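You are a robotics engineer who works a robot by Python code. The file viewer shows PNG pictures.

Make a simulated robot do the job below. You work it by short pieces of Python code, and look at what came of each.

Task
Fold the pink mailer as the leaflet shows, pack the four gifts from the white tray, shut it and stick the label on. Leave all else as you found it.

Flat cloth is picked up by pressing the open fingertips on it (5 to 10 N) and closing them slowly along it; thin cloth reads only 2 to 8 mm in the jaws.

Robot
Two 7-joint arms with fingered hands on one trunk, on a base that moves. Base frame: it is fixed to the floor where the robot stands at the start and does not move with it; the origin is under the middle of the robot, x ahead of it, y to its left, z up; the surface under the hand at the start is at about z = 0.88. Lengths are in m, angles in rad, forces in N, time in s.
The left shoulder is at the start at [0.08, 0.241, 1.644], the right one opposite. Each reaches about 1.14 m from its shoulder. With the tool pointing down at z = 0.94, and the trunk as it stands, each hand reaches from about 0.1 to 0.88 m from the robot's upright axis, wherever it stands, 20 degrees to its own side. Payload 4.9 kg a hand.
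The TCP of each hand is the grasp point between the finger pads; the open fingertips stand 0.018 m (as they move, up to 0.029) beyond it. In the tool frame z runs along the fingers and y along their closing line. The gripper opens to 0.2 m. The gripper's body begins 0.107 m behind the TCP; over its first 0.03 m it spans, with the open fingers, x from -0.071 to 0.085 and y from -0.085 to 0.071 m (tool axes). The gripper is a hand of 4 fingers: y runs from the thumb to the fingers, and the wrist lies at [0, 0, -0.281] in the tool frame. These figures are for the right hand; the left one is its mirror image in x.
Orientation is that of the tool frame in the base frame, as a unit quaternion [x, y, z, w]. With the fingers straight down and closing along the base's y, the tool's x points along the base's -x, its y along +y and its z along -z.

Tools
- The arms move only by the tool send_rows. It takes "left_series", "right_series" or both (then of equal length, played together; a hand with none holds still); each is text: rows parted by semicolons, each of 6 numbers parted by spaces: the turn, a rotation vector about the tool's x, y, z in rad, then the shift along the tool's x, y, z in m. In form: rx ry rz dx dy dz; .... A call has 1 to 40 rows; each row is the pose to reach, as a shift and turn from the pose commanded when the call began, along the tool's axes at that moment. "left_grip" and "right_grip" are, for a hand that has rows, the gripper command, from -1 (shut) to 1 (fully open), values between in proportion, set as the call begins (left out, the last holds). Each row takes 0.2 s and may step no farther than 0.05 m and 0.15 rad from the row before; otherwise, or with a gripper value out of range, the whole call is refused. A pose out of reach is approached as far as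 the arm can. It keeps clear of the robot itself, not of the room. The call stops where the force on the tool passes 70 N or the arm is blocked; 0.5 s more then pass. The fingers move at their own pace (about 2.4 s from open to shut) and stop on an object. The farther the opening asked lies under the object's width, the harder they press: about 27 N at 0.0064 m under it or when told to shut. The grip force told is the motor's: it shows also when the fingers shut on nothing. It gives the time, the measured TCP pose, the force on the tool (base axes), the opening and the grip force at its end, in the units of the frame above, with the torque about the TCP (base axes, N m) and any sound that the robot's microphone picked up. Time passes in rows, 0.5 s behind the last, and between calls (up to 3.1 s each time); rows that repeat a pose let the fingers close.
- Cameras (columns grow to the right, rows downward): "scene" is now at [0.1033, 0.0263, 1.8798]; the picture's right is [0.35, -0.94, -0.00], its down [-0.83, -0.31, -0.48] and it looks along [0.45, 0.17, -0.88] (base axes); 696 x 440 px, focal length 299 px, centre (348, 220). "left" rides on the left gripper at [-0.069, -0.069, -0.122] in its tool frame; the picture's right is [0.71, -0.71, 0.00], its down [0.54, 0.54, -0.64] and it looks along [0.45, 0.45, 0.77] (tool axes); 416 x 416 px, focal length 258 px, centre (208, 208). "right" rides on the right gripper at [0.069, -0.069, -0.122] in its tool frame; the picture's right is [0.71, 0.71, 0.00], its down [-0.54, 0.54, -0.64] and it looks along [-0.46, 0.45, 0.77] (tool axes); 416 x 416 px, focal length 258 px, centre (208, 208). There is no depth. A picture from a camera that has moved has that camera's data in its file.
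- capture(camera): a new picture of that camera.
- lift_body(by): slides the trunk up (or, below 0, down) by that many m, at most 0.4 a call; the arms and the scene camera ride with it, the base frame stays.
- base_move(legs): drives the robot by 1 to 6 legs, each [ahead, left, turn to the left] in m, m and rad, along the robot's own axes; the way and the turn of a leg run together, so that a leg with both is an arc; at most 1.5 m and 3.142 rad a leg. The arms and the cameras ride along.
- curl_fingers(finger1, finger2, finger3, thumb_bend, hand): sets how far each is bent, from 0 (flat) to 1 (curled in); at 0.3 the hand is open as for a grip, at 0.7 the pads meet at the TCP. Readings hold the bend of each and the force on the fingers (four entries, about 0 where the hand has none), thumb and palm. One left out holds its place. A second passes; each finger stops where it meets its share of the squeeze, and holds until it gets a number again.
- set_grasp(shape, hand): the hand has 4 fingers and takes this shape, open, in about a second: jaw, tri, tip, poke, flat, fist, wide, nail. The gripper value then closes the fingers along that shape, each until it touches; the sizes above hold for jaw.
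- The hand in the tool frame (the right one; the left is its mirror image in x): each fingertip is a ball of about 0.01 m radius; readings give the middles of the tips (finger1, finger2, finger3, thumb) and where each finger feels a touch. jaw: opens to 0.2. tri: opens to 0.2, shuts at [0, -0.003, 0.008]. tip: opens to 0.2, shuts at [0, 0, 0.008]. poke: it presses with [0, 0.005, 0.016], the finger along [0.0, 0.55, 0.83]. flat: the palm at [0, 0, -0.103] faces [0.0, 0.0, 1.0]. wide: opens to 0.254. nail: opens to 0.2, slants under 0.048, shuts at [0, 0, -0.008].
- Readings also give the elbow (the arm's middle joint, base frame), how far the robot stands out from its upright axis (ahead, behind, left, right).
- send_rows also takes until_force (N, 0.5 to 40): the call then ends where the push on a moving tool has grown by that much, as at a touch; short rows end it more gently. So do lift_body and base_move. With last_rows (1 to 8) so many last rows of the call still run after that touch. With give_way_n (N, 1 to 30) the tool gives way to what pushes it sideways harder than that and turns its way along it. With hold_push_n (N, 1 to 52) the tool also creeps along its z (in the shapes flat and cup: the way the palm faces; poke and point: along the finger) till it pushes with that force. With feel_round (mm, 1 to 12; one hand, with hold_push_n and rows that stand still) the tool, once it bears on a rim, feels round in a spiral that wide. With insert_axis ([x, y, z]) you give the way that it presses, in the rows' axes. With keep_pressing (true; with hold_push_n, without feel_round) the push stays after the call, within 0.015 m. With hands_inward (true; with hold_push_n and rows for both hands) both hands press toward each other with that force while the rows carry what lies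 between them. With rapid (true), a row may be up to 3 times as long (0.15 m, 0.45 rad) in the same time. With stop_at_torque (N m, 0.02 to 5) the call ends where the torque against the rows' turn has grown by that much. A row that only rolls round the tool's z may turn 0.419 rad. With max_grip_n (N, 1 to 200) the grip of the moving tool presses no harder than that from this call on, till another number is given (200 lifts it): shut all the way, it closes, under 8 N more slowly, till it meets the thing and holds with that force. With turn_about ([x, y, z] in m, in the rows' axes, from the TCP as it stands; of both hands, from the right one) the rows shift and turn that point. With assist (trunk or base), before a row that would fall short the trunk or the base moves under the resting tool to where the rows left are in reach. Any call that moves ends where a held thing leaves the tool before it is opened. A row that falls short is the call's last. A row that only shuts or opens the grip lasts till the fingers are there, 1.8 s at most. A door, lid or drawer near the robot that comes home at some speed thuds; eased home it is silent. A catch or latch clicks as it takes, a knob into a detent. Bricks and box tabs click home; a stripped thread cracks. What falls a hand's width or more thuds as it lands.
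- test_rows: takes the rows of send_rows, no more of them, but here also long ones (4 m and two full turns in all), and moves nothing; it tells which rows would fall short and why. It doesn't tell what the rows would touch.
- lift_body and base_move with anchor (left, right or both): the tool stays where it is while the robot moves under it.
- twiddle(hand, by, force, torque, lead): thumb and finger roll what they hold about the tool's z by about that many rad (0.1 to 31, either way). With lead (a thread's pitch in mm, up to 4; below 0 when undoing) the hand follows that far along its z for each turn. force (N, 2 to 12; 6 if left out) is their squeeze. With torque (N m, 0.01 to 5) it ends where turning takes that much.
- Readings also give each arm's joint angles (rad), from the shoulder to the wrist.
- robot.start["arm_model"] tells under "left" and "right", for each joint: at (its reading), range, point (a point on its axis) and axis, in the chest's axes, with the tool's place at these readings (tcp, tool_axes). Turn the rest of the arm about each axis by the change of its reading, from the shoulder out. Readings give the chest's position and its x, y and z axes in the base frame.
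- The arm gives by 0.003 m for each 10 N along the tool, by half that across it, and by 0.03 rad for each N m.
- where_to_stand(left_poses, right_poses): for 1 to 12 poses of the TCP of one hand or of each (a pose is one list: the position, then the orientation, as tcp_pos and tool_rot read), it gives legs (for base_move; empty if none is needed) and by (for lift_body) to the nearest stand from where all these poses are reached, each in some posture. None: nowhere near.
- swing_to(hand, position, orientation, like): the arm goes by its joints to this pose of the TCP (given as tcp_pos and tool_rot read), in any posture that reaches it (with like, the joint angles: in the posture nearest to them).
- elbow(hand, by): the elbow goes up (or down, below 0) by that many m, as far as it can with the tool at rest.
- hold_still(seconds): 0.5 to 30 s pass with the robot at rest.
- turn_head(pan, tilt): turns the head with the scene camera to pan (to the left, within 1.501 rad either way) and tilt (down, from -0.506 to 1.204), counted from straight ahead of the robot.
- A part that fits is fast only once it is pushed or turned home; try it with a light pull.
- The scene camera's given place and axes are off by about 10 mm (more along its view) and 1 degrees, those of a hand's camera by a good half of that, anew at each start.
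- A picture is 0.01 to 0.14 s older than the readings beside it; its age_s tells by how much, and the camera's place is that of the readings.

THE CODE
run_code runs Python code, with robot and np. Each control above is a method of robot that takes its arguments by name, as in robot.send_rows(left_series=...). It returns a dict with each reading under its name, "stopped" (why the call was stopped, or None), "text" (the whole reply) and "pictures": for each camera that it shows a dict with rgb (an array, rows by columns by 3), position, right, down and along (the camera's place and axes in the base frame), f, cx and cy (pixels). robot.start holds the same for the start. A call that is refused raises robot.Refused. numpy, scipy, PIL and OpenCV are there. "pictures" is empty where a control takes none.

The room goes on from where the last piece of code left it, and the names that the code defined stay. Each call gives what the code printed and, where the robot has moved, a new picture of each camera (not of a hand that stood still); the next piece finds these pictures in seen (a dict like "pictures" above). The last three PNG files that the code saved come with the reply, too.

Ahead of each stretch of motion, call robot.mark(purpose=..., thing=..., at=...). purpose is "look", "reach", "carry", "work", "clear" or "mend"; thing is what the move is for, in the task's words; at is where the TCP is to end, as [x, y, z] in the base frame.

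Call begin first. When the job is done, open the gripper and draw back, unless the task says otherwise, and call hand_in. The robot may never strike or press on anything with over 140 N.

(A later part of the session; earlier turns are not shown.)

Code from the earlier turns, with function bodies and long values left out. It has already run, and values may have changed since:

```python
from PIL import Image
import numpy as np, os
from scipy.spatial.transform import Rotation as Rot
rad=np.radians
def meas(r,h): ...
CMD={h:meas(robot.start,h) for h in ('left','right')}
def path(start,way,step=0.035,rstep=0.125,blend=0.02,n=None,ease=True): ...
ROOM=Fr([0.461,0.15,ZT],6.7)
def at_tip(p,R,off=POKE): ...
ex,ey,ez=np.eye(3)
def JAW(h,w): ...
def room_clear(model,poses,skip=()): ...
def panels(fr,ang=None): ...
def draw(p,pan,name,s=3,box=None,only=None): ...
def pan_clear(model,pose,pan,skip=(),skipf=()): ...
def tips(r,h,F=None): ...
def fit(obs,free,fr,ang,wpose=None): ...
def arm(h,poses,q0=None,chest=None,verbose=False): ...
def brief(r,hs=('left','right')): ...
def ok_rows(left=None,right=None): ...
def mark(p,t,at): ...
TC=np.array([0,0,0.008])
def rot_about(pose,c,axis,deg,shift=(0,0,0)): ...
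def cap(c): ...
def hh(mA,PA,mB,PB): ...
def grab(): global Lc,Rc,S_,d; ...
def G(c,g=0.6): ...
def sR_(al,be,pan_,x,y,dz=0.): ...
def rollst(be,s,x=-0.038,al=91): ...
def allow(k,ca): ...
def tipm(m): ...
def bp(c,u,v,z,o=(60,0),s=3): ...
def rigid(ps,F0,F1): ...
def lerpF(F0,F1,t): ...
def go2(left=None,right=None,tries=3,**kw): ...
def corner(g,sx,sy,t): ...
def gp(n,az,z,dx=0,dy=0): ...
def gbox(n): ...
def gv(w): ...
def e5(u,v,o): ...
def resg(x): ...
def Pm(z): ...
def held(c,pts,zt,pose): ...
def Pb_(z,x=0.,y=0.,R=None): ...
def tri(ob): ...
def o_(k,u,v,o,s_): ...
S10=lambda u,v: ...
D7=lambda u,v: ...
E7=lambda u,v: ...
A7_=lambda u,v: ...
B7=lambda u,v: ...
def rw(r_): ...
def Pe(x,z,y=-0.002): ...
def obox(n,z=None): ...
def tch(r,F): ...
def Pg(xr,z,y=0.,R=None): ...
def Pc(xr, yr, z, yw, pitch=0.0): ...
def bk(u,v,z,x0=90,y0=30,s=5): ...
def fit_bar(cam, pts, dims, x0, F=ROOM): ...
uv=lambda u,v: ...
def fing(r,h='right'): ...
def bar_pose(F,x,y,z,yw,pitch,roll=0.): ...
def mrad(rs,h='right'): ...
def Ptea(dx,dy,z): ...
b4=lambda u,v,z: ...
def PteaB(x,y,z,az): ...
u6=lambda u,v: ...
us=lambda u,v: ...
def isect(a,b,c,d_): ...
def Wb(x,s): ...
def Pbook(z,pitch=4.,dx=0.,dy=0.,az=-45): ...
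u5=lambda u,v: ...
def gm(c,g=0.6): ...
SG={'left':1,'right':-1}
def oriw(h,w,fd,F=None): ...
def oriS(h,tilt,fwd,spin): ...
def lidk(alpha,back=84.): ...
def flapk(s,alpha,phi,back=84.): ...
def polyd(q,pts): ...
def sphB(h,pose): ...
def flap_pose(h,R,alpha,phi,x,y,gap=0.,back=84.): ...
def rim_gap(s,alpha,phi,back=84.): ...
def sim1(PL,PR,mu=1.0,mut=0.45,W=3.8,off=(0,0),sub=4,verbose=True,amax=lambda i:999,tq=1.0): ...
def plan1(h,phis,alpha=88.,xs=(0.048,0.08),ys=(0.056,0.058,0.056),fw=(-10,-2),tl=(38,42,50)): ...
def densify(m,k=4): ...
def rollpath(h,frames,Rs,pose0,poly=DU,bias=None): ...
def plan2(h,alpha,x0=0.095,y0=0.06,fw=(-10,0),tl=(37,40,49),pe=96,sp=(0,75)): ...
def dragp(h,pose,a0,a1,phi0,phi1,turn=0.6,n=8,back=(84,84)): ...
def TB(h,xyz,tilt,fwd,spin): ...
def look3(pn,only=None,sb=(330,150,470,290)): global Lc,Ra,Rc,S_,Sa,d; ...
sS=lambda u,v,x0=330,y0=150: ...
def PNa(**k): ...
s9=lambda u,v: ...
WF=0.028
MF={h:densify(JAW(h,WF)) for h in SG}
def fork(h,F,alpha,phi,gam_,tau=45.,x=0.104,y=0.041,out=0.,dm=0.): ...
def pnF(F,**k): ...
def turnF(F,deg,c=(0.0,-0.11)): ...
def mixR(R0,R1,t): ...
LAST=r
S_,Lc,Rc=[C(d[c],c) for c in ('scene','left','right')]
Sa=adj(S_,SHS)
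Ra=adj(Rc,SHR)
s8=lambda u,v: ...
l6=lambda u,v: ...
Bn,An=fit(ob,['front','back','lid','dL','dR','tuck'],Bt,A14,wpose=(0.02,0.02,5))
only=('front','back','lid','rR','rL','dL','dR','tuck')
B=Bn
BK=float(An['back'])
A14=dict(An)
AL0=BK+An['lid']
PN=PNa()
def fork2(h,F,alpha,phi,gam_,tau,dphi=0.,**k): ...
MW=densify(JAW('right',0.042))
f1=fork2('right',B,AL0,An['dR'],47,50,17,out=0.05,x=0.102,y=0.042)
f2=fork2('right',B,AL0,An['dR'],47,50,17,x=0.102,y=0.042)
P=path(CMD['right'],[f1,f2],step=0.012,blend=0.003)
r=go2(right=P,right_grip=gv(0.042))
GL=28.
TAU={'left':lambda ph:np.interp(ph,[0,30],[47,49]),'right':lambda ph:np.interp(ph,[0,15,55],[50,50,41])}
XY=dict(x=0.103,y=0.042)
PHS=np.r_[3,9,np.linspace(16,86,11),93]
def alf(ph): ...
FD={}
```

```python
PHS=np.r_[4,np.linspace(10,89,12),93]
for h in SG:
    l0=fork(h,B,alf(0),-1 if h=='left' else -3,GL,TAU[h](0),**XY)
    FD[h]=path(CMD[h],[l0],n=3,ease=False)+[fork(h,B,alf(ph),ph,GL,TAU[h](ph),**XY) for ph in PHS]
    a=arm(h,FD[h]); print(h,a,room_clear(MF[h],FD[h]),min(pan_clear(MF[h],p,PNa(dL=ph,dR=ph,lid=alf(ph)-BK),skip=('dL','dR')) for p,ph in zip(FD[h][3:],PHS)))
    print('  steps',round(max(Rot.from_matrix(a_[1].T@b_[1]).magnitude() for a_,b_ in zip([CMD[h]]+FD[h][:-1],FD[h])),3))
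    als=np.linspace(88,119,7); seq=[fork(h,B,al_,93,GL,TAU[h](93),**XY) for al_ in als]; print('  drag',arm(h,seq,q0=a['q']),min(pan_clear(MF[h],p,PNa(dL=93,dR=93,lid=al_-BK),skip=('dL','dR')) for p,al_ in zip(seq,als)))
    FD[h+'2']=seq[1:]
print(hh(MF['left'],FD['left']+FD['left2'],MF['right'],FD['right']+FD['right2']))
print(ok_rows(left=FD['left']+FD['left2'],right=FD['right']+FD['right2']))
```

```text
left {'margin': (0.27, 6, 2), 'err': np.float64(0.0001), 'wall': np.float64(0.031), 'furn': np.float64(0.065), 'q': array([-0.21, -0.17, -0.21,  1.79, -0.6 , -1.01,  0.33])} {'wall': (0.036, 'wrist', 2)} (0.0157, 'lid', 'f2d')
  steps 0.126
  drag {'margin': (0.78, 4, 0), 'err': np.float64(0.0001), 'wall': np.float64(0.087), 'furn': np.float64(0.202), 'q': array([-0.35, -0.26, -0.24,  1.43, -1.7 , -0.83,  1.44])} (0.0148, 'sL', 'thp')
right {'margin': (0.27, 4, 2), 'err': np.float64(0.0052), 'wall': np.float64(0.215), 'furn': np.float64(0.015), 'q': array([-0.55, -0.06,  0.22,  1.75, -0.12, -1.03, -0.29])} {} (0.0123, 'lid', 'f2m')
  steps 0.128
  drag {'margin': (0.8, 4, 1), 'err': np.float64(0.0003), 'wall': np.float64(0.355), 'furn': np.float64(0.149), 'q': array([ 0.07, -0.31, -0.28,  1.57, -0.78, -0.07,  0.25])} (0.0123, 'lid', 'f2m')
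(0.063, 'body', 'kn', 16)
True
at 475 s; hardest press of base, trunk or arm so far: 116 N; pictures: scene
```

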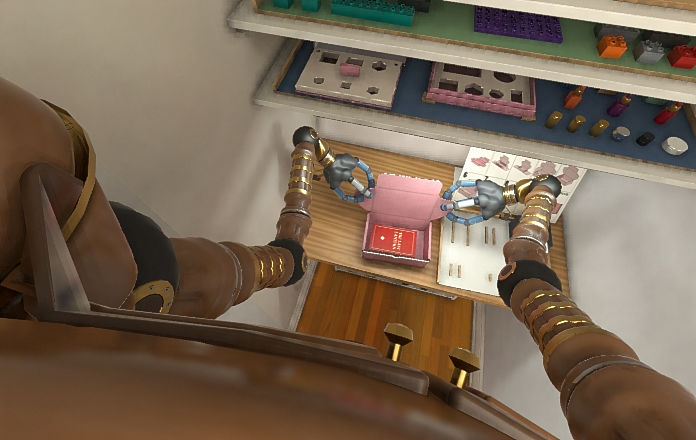

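```python
lead=lambda ph:np.interp(ph,[-7,0,10,32],[17,14,10,0])
def fR(ph,extra=0): return fork2('right',B,alf(max(ph,0)),ph,GL+lead(ph)*np.cos(rad(50))+extra,TAU['right'](ph),lead(ph),**XY)
FD['right']=[fR(-7,6),fR(-5,2),fR(-2)]+[fR(ph) for ph in PHS]
a=arm('right',FD['right']); print(a,min(pan_clear(MF['right'],p,PNa(dL=ph,dR=ph,lid=alf(ph)-BK),skip=('dL',)) for p,ph in zip(FD['right'][3:],PHS)))
assert a['furn']>0.02 and ok_rows(left=FD['left'],right=FD['right'])
mark('work','mailer lid flaps',FD['left'][-1][0])
r=go2(left=FD['left'],right=FD['right'],right_grip=gv(WF)); brief(r)
for h in SG: print(h,r[h+'_fingertips'],r.get(h+'_touch'),r[h+'_moment'])
look3(PNa(dL=93,dR=93,lid=88-BK),sb=(330,150,490,290))
```

```text
{'margin': (0.34, 6, 2), 'err': np.float64(0.0), 'wall': np.float64(0.217), 'furn': np.float64(0.059), 'q': array([-0.57, -0.06,  0.24,  1.75, -0.12, -1.03, -0.28])} (-0.0007, 'dR', 'thd')
  .. stopped in row 12 (right hand): the held thing left the tool; the commanded pose is now the measured one
t 480.0 stopped None
  left [0.6229, 0.1243, 1.0707] F [-1.7, 1.3, -0.5] ff [0.1, 0.9, 0.0, 0.1, 2.4, 0.0] w 0.0273 q [-0.257, -0.171, -0.171, 1.806, -0.593, -1.019, 0.328] elb [0.0429, 0.2418, 1.2754]
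  right [0.6675, -0.0835, 1.0701] F [1.0, -1.0, 0.3] ff [0.0, 0.1, 0.1, 0.0, 1.5, 0.1] w 0.028 q [-0.567, -0.059, 0.243, 1.763, -0.115, -1.037, -0.286] elb [0.097, -0.2439, 1.2745]
left [[-0.0239, -0.0001, 0.0078], [0.0004, 0.0237, 0.0092], [0.0241, -0.0006, 0.0076], [0.0005, -0.0222, 0.0089]] [None, [0.0078, 0.0201, 0.0097], None, [-0.0069, -0.0195, 0.0078]] [0.09, 0.01, -0.08]
right [[0.0229, 0.0006, 0.0081], [-0.0001, 0.0233, 0.0082], [-0.0231, 0.0001, 0.0075], [-0.0004, -0.0226, 0.0082]] [None, None, None, [0.0065, -0.0186, 0.0078]] [0.0, -0.03, -0.01]
at 480 s; hardest press of base, trunk or arm so far: 116 N; pictures: scene, right, left, s.png, r.png, l.png
```

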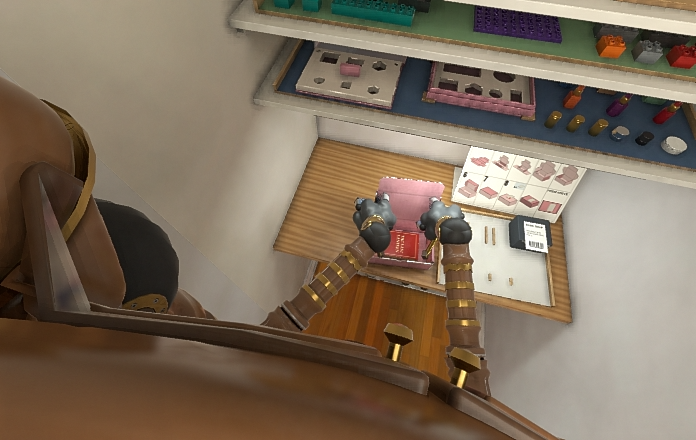

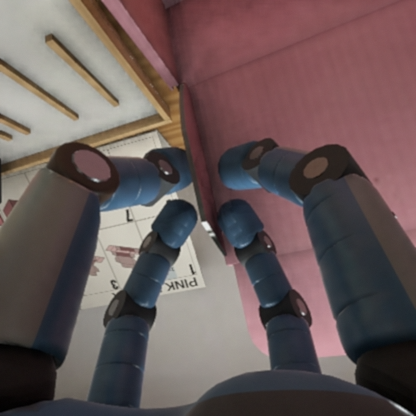

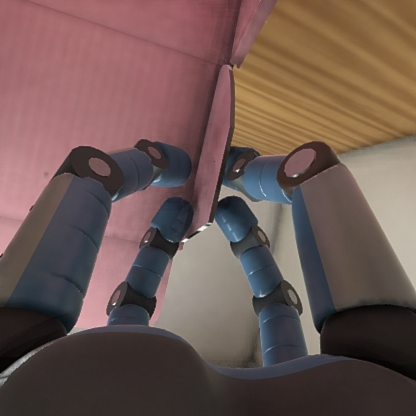

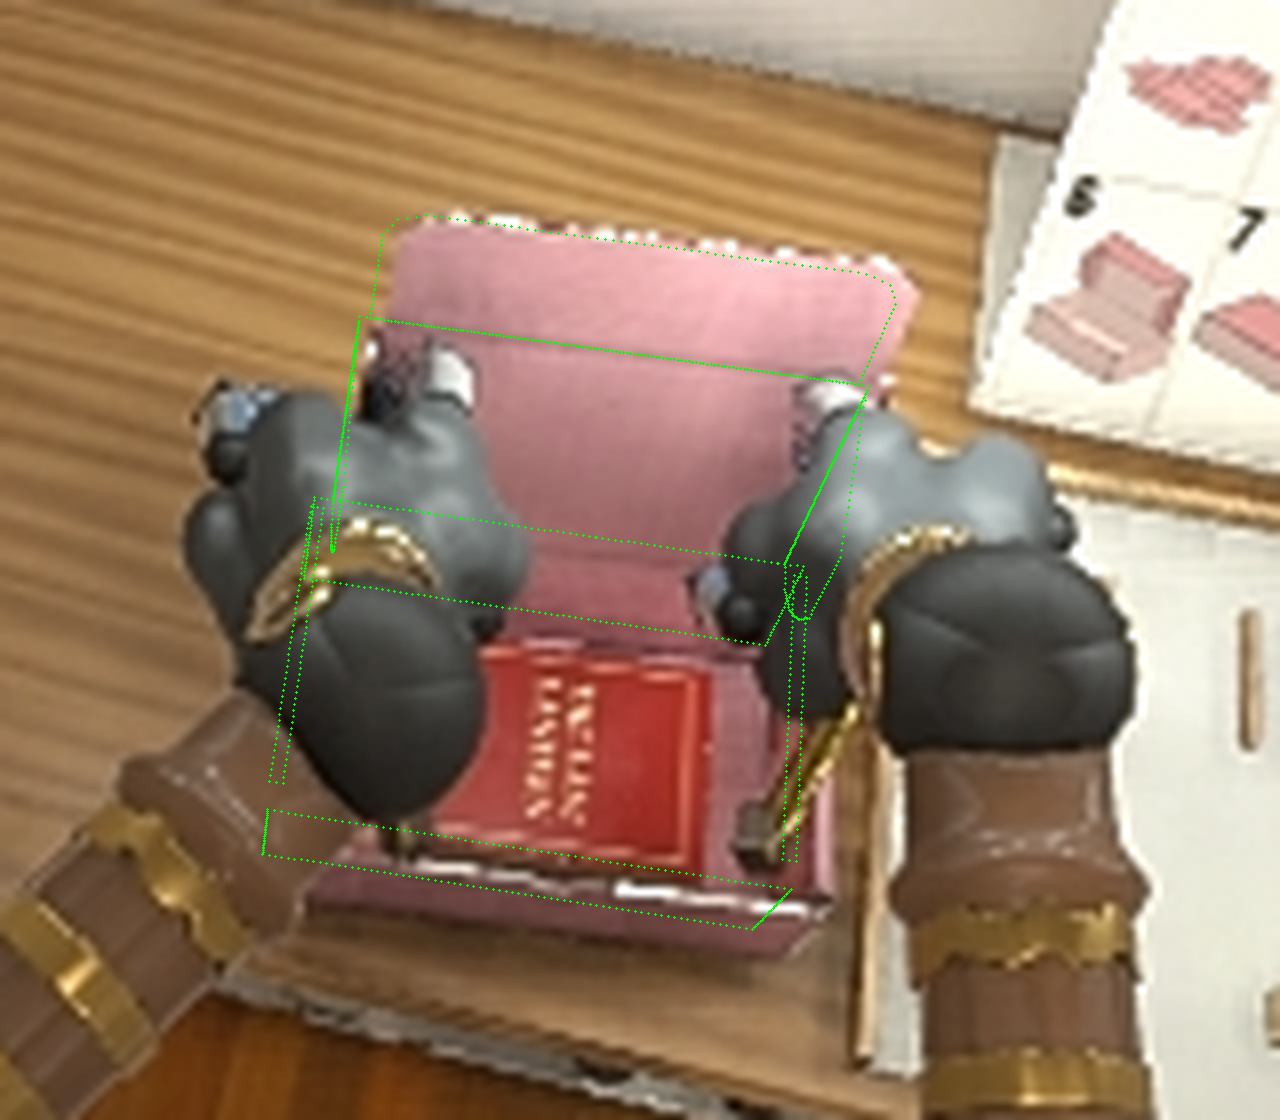

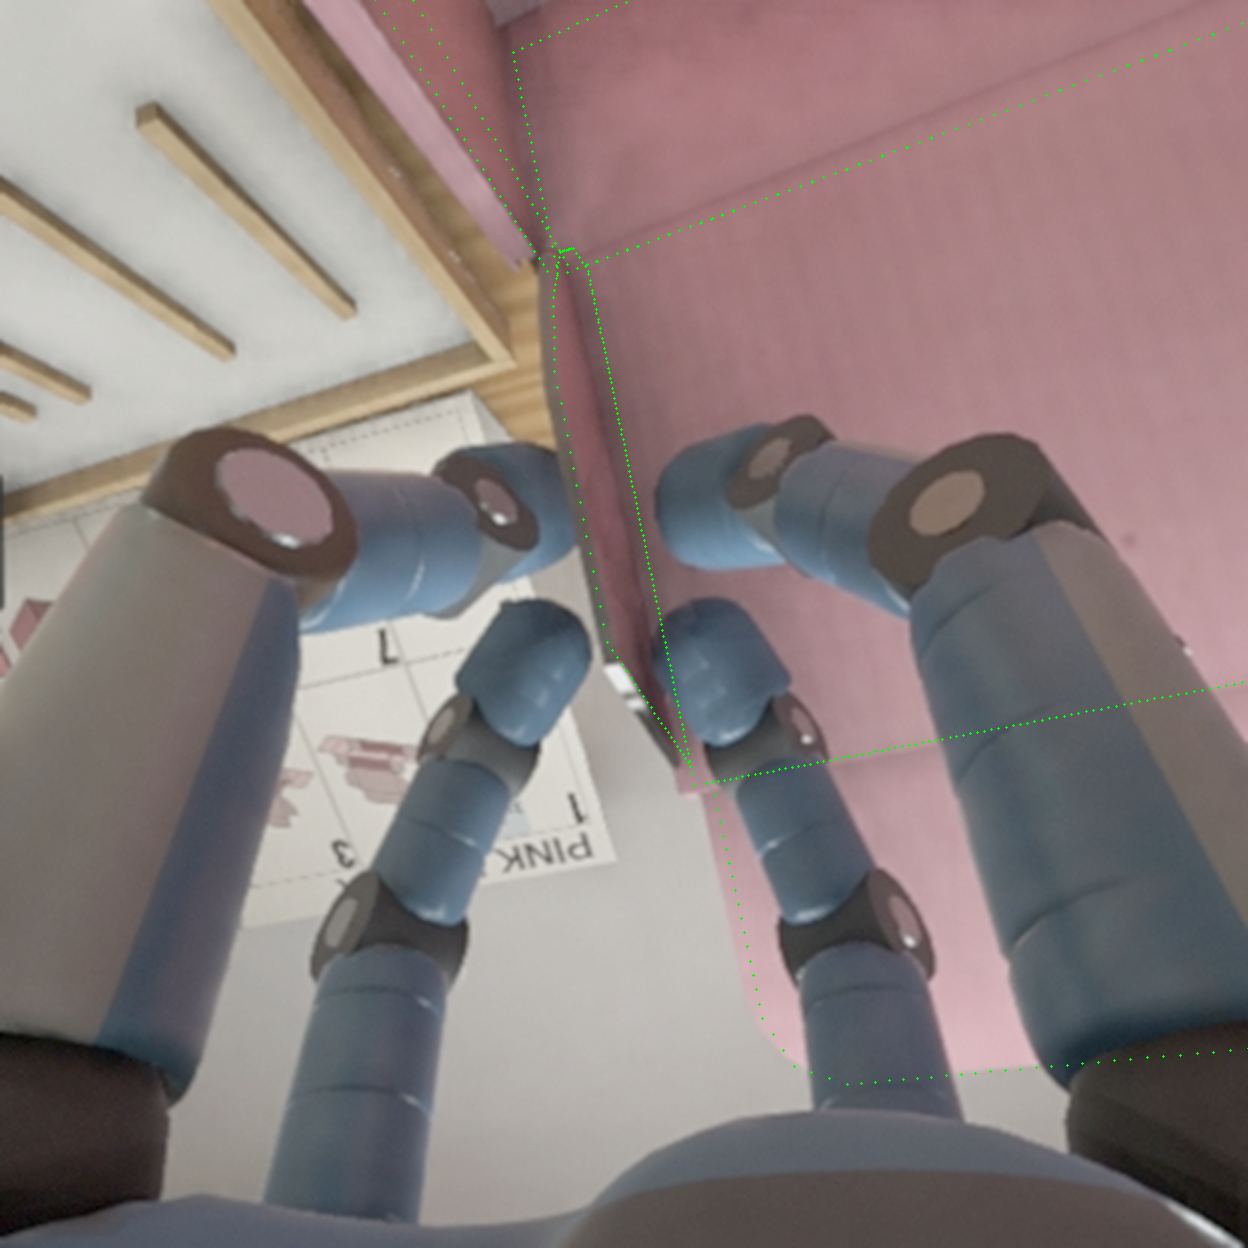

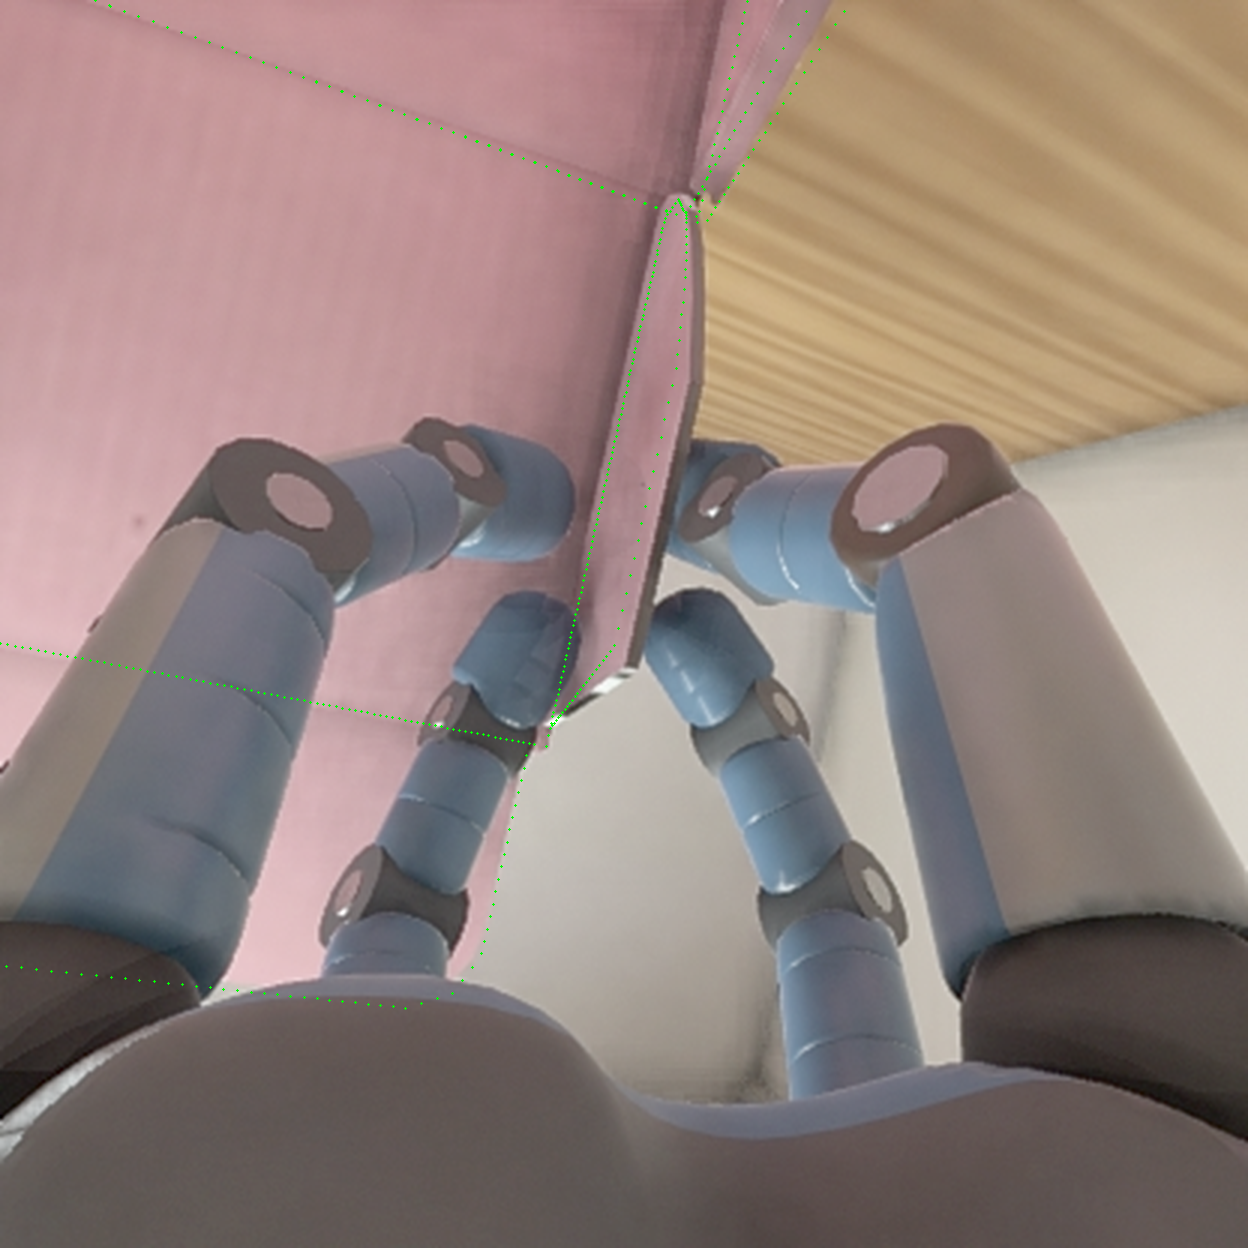

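```python
ob=[(Sa,*s8(830,910),'front',(-0.077,-0.1165)),(Sa,*s8(786,955),'front',(0,-0.1165)),(Sa,*s8(412,225),'tuck',(0.067,0.098)),(Sa,*s8(908,275),'tuck',(0.067,-0.098)),(Sa,*s8(376,327),'lid',(0.149,0.1075)),(Sa,*s8(890,385),'lid',(0.149,-0.1075)),(Sa,*s8(565,885),'front',(-0.077,0)),
    (Ra,522/3,262/3,'rR',(0.072,-0.003)),(Ra,612/3,665/3,'dR',(0.12,-0.068)),(Ra,682/3,793/3,'lid',(0.149,-0.1075)),(Ra,497/3,24/3,'back',(0.002,-0.1105)),(Ra,565/3,265/3,'lid',(0,-0.1075)),
    (Lc,707/3,195/3,'rL',(0.072,0.003)),(Lc,698/3,383/3,'dL',(0.068,0.068)),(Lc,634/3,670/3,'dL',(0.12,0.068)),(Lc,545/3,748/3,'lid',(0.149,0.1075)),(Lc,668/3,205/3,'lid',(0,0.1075))]
Bn,An=fit(ob,['front','back','lid','dL','dR','tuck'],B,{**A14,'dL':86,'dR':95},wpose=(0.02,0.02,5)); print(ROOM.b(Bn.c).round(4),Bn.deg)
pn=panels(Bn,An)
draw(gm(Ra),pn,'r.png',s=3,only=only); draw(gm(Lc),pn,'l.png',s=3,only=only)
for h,n_ in (('left','dL'),('right','dR')):
    print(h,((tips(LAST,h)-pn[n_][1][:3,3])@pn[n_][1][:3,:3]).round(4).tolist()); p,R=meas(LAST,h)
    print('   touch',[((p+R@np.array(t)-pn[n_][1][:3,3])@pn[n_][1][:3,:3]).round(4).tolist() for t in LAST[h+'_touch'] if t is not None],(p-CMD[h][0]).round(4))
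```

```text
shift [-0.0125 -0.0083  1.9466] {'front': np.float64(83.2), 'back': np.float64(82.1), 'lid': np.float64(3.3), 'dL': np.float64(83.8), 'dR': np.float64(98.3), 'tuck': np.float64(0.5)} res [-2.1  0.4 -1.7 -0.8 -0.3 -0.1 -0.8  0.1 -0.8 -0.4 -1.3 -0.8 -2.2 -0.7  0.6 -0.9 -0.1 -0.6 -0.3 -1.1  1.1  1.7  0.3  0.1 -1.4 -3.3  0.3 -0.8  0.1 -0.7 -2.1 -1.  -1.5
 -3.4]
[ 0.124  -0.163   0.0013] 13.604125775958225
left [[0.0959, 0.0461, 0.02], [0.1204, 0.0262, 0.0072], [0.1134, 0.0377, -0.0239], [0.089, 0.0541, -0.0112]]
   touch [[0.1204, 0.0266, -0.001], [0.0888, 0.0547, -0.0033]] [-0.0038  0.0011  0.0026]
right [[0.0959, -0.0565, 0.0214], [0.1169, -0.0335, 0.0129], [0.1105, -0.0392, -0.0186], [0.089, -0.0616, -0.0103]]
   touch [[0.0896, -0.0621, -0.0024]] [-0.0024 -0.0012  0.0013]
at 480 s; hardest press of base, trunk or arm so far: 116 N; pictures: r.png, l.png
```

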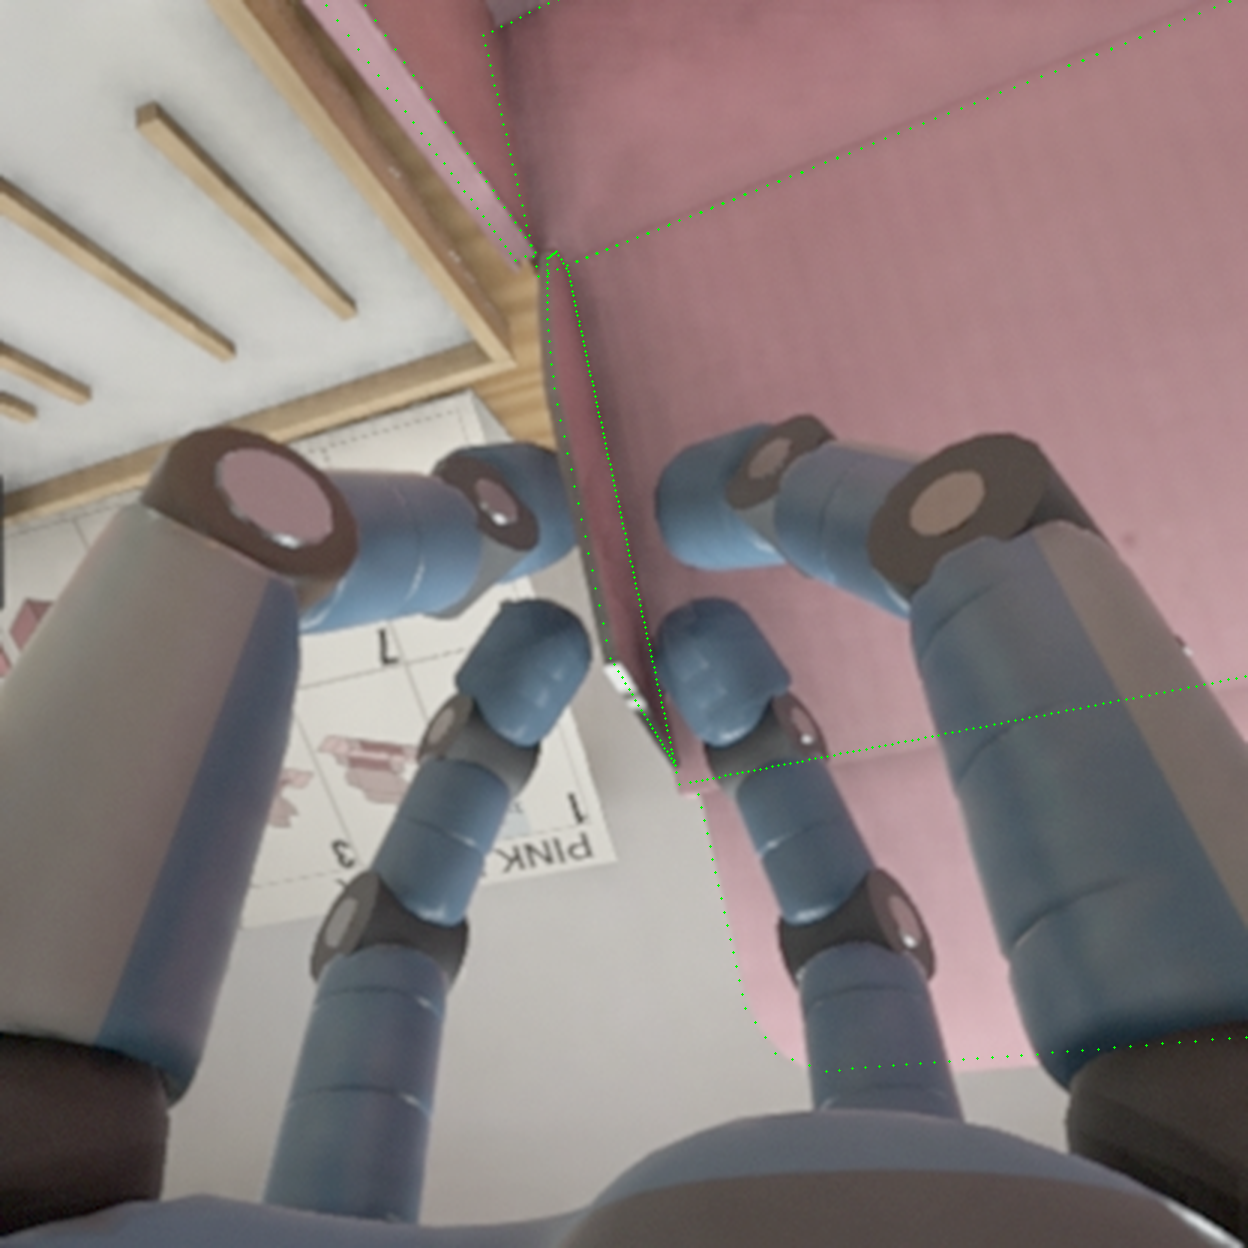

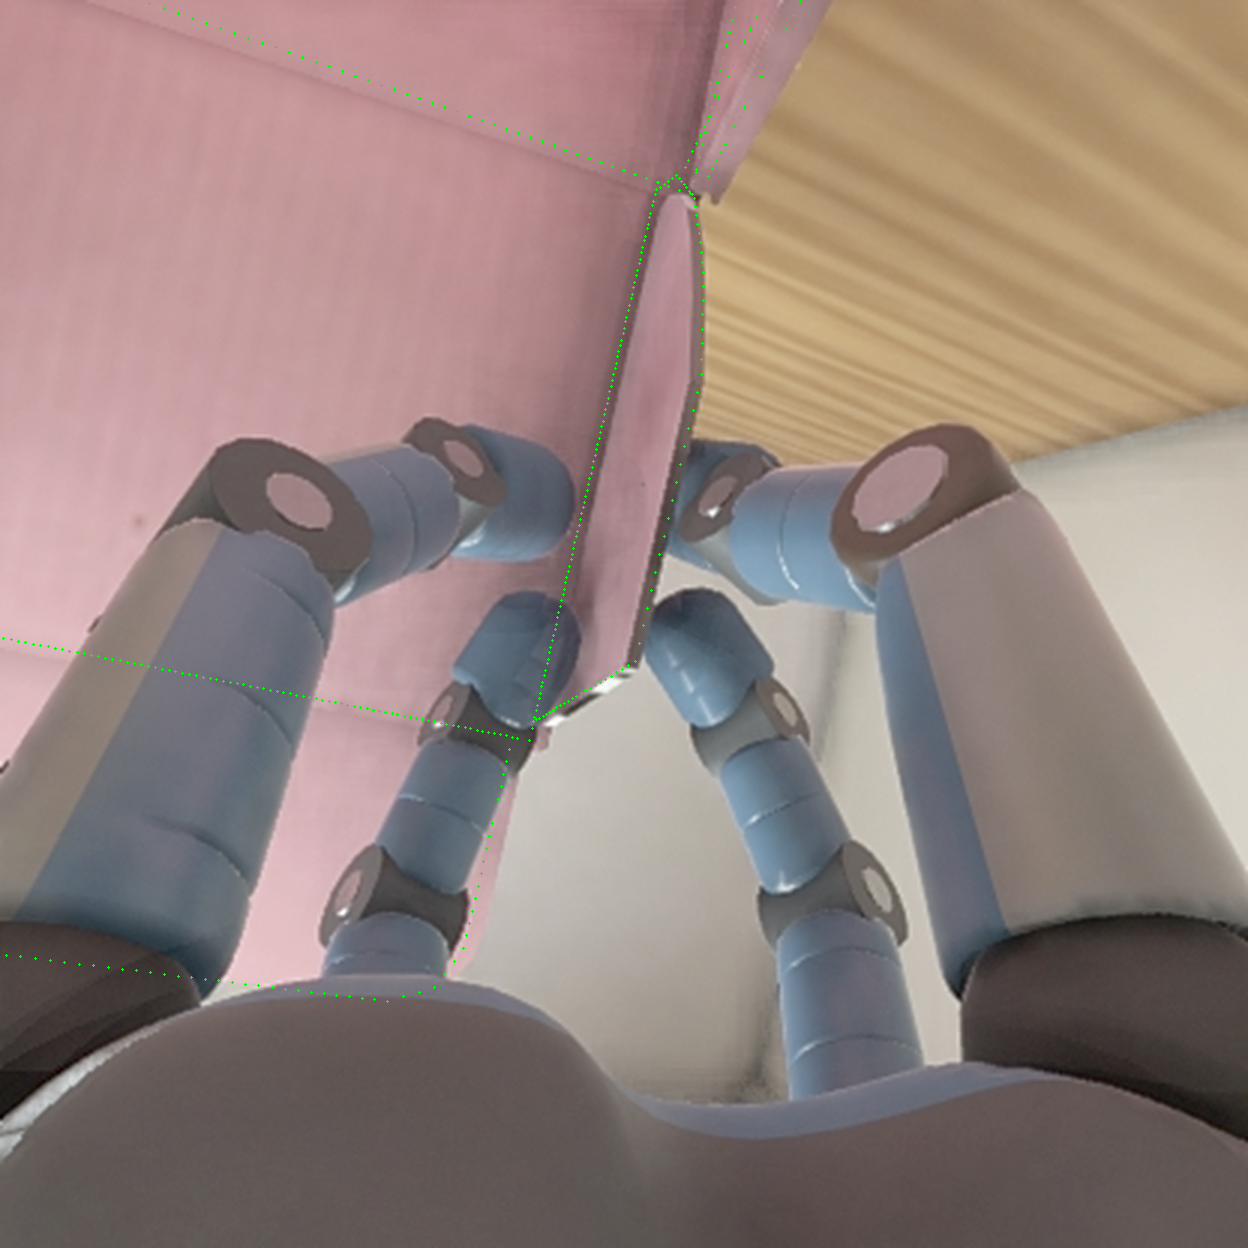

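```python
B=Bn; BK=83.; A14={**An,'back':BK,'lid':85.4-BK}; AL0=85.4; PN=PNa()
for f_,dv in ((lidk,(BK,)),(flapk,(BK,)),(flap_pose,(0.,BK)),(rim_gap,(BK,))): f_.__defaults__=dv
def spinF(h,pose,deg):
    # deg>0 loads the slot further
    rv=Rot.from_matrix(fork(h,B,88,90,28)[1].T@fork(h,B,88,90,27)[1]).as_rotvec(); return at_tip(pose[0]+pose[1]@TC,pose[1]@Rot.from_rotvec(rv*deg).as_matrix(),TC)
def lidrot(pose,da): return rot_about(pose,B.w(*lidk(90)[0]),-B.R[:,1],da)
o,M=flapk(1,AL0,87); hingeL=B.w(*(o+ey*0.003)); uL=B.R@M[:,0]
def adjL(t): return spinF('left',rot_about(CMD['left'],hingeL,uL,4.0*t),4.5*t)
print('A moves',(((adjL(1)[0]+adjL(1)[1]@np.array(LAST['left_fingertips'][3]))-(CMD['left'][0]+CMD['left'][1]@np.array(LAST['left_fingertips'][3])))@B.R).round(4),'C',(((adjL(1)[0]+adjL(1)[1]@np.array(LAST['left_fingertips'][1]))-(CMD['left'][0]+CMD['left'][1]@np.array(LAST['left_fingertips'][1])))@B.R).round(4))
das=[0.5,2,6,11,16,21,26,30,33]
PL=[lidrot(adjL(min(1,(k+1)/2)),da) for k,da in enumerate(das)]; PR=[lidrot(CMD['right'],da) for da in das]
aL=arm('left',PL); aR=arm('right',PR); print(aL,'\n',aR)
for h,P in (('left',PL),('right',PR)): print(h,min(pan_clear(MF[h],p,PNa(dL=93,dR=97,lid=AL0+da-BK),skip=('dL','dR')) for p,da in zip(P,das)),room_clear(MF[h],P))
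assert aL['wall']>0.03 and ok_rows(left=PL,right=PR)
mark('work','mailer lid',PL[-1][0])
r=go2(left=PL,right=PR); brief(r)
for h in SG: print(h,r.get(h+'_touch'),r[h+'_moment'],(meas(r,h)[0]-CMD[h][0]).round(4))
look3(PNa(dL=93,dR=97,lid=AL0+33-BK),sb=(330,150,490,290))
```

```text
A moves [-0.0011 -0.0049 -0.0005] C [0.0011 0.0002 0.0005]
{'margin': (0.8, 4, 0), 'err': np.float64(0.0), 'wall': np.float64(0.092), 'furn': np.float64(0.204), 'q': array([-0.4 , -0.21, -0.25,  1.38, -1.69, -0.96,  1.57])} 
 {'margin': (0.81, 4, 2), 'err': np.float64(0.0002), 'wall': np.float64(0.353), 'furn': np.float64(0.152), 'q': array([ 0.17, -0.32, -0.32,  1.54, -0.78,  0.01,  0.23])}
left (0.0098, 'lid', 'f2d') {}
right (0.0148, 'lid', 'f2m') {}
t 483.4 stopped None
  left [0.5703, 0.1064, 1.0344] F [-0.6, 0.1, 3.1] ff [0.0, 4.0, 0.0, 0.1, 4.0, 0.0] w 0.0279 q [-0.363, -0.225, -0.283, 1.4, -1.696, -0.948, 1.552] elb [0.0192, 0.2498, 1.2788]
  right [0.6153, -0.0966, 1.029] F [-1.7, -1.2, -0.3] ff [0.1, 0.0, 0.0, 0.1, 1.2, 0.1] w 0.0264 q [0.155, -0.321, -0.307, 1.553, -0.984, 0.01, 0.44] elb [-0.0191, -0.2116, 1.2897]
left [None, [0.0073, 0.0205, 0.007], None, [-0.0071, -0.0206, 0.0082]] [0.17, 0.08, -0.08] [-0.004  -0.0011  0.0024]
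right [None, None, None, [0.0084, -0.0188, 0.0092]] [-0.03, 0.06, 0.04] [-0.0021 -0.0015 -0.0002]
at 483 s; hardest press of base, trunk or arm so far: 116 N; pictures: scene, right, left, s.png, r.png, l.png
```

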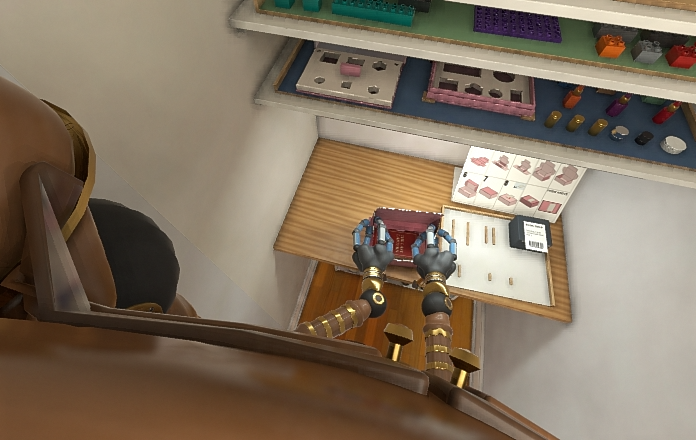

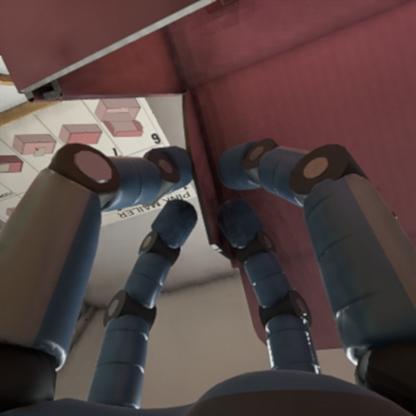

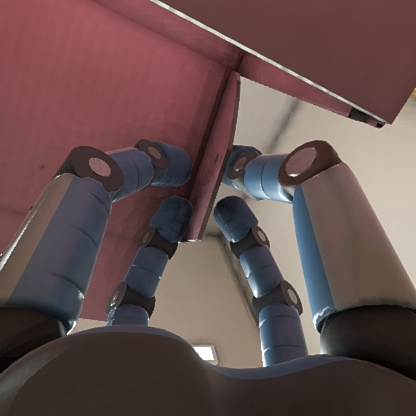

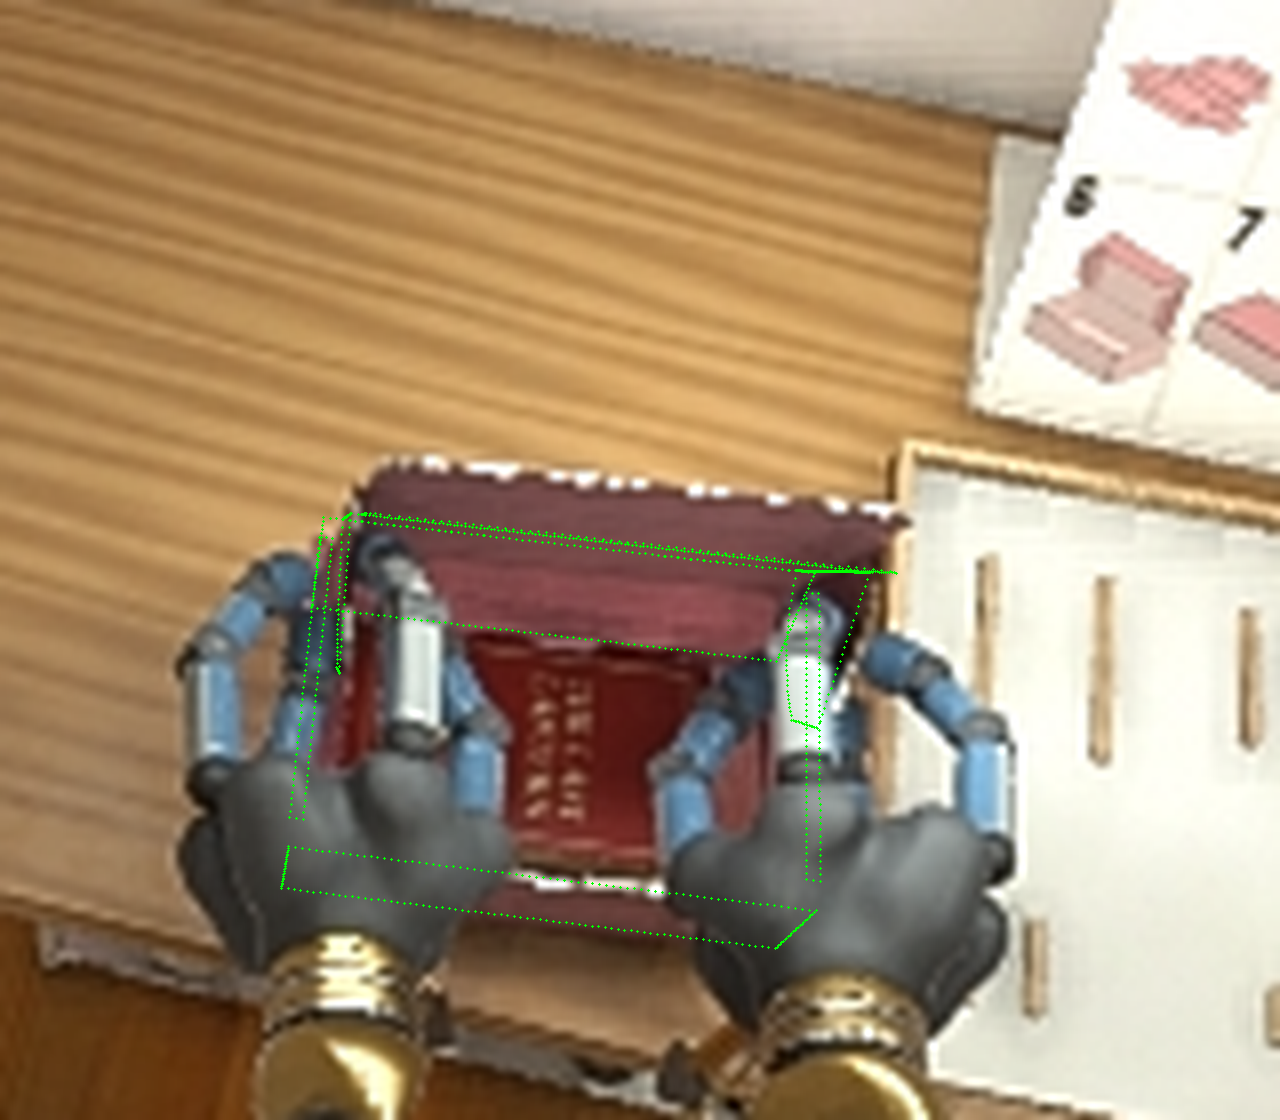

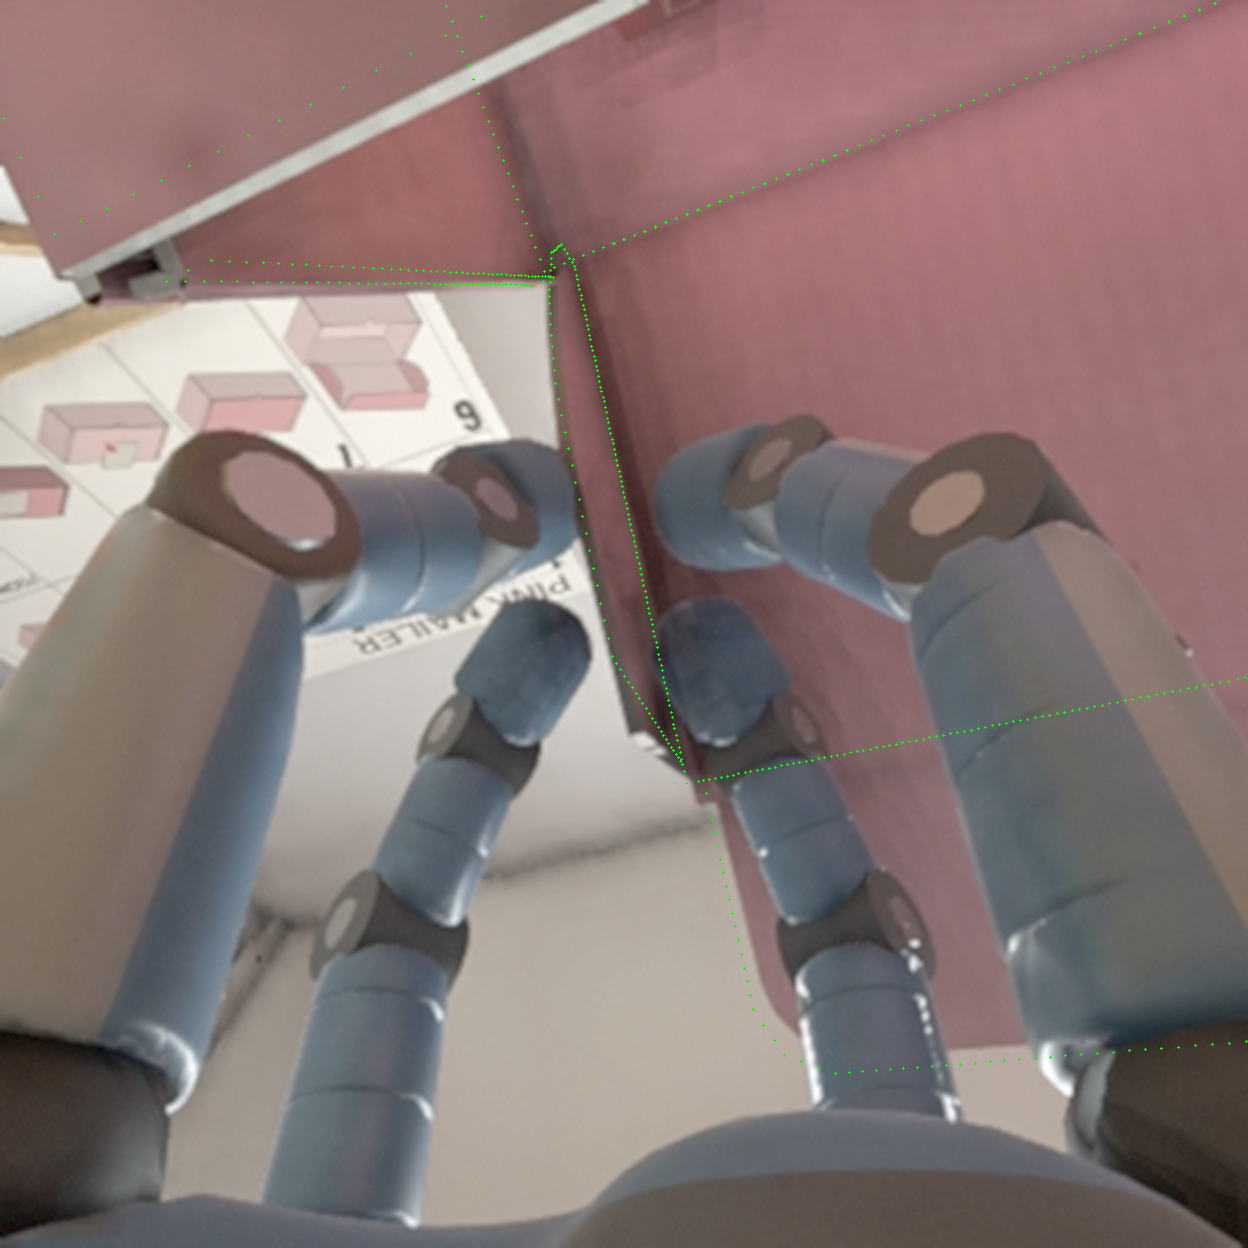

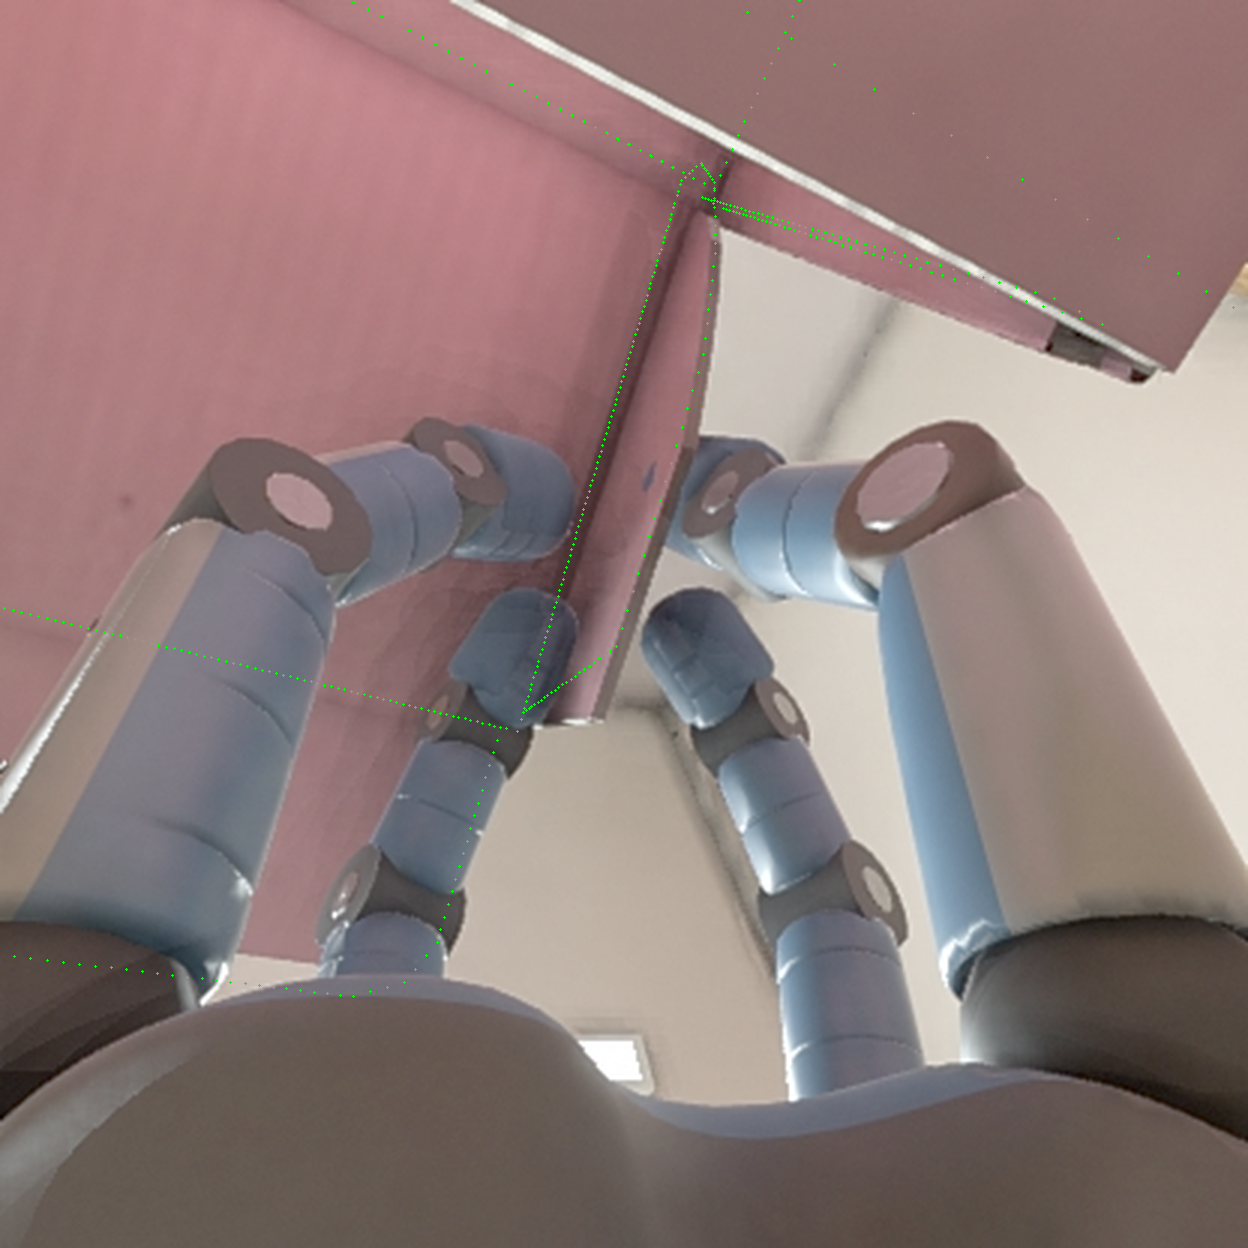

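```python
def avg(c,n=4):
    ims=[cap(c) for _ in range(n)]; q=dict(ims[0]); q['rgb']=np.mean([i['rgb'] for i in ims],0).astype('uint8'); return q
La=avg('left'); Rb_=avg('right')
def enh(c,box,s,name,g=0.5):
    a=np.array(Image.fromarray(c['rgb']).crop(box)).astype(float); a=(a/255.)**g; lo,hi=np.percentile(a,1),np.percentile(a,97); a=np.clip((a-lo)/(hi-lo),0,1)
    Image.fromarray((a*255).astype('uint8')).resize(((box[2]-box[0])*s,(box[3]-box[1])*s),Image.BICUBIC).save(name)
enh(La,(200,35,290,135),12,'l.png'); enh(Rb_,(140,50,230,150),12,'r.png')
```

```text
at 483 s; hardest press of base, trunk or arm so far: 116 N; pictures: l.png, r.png
```

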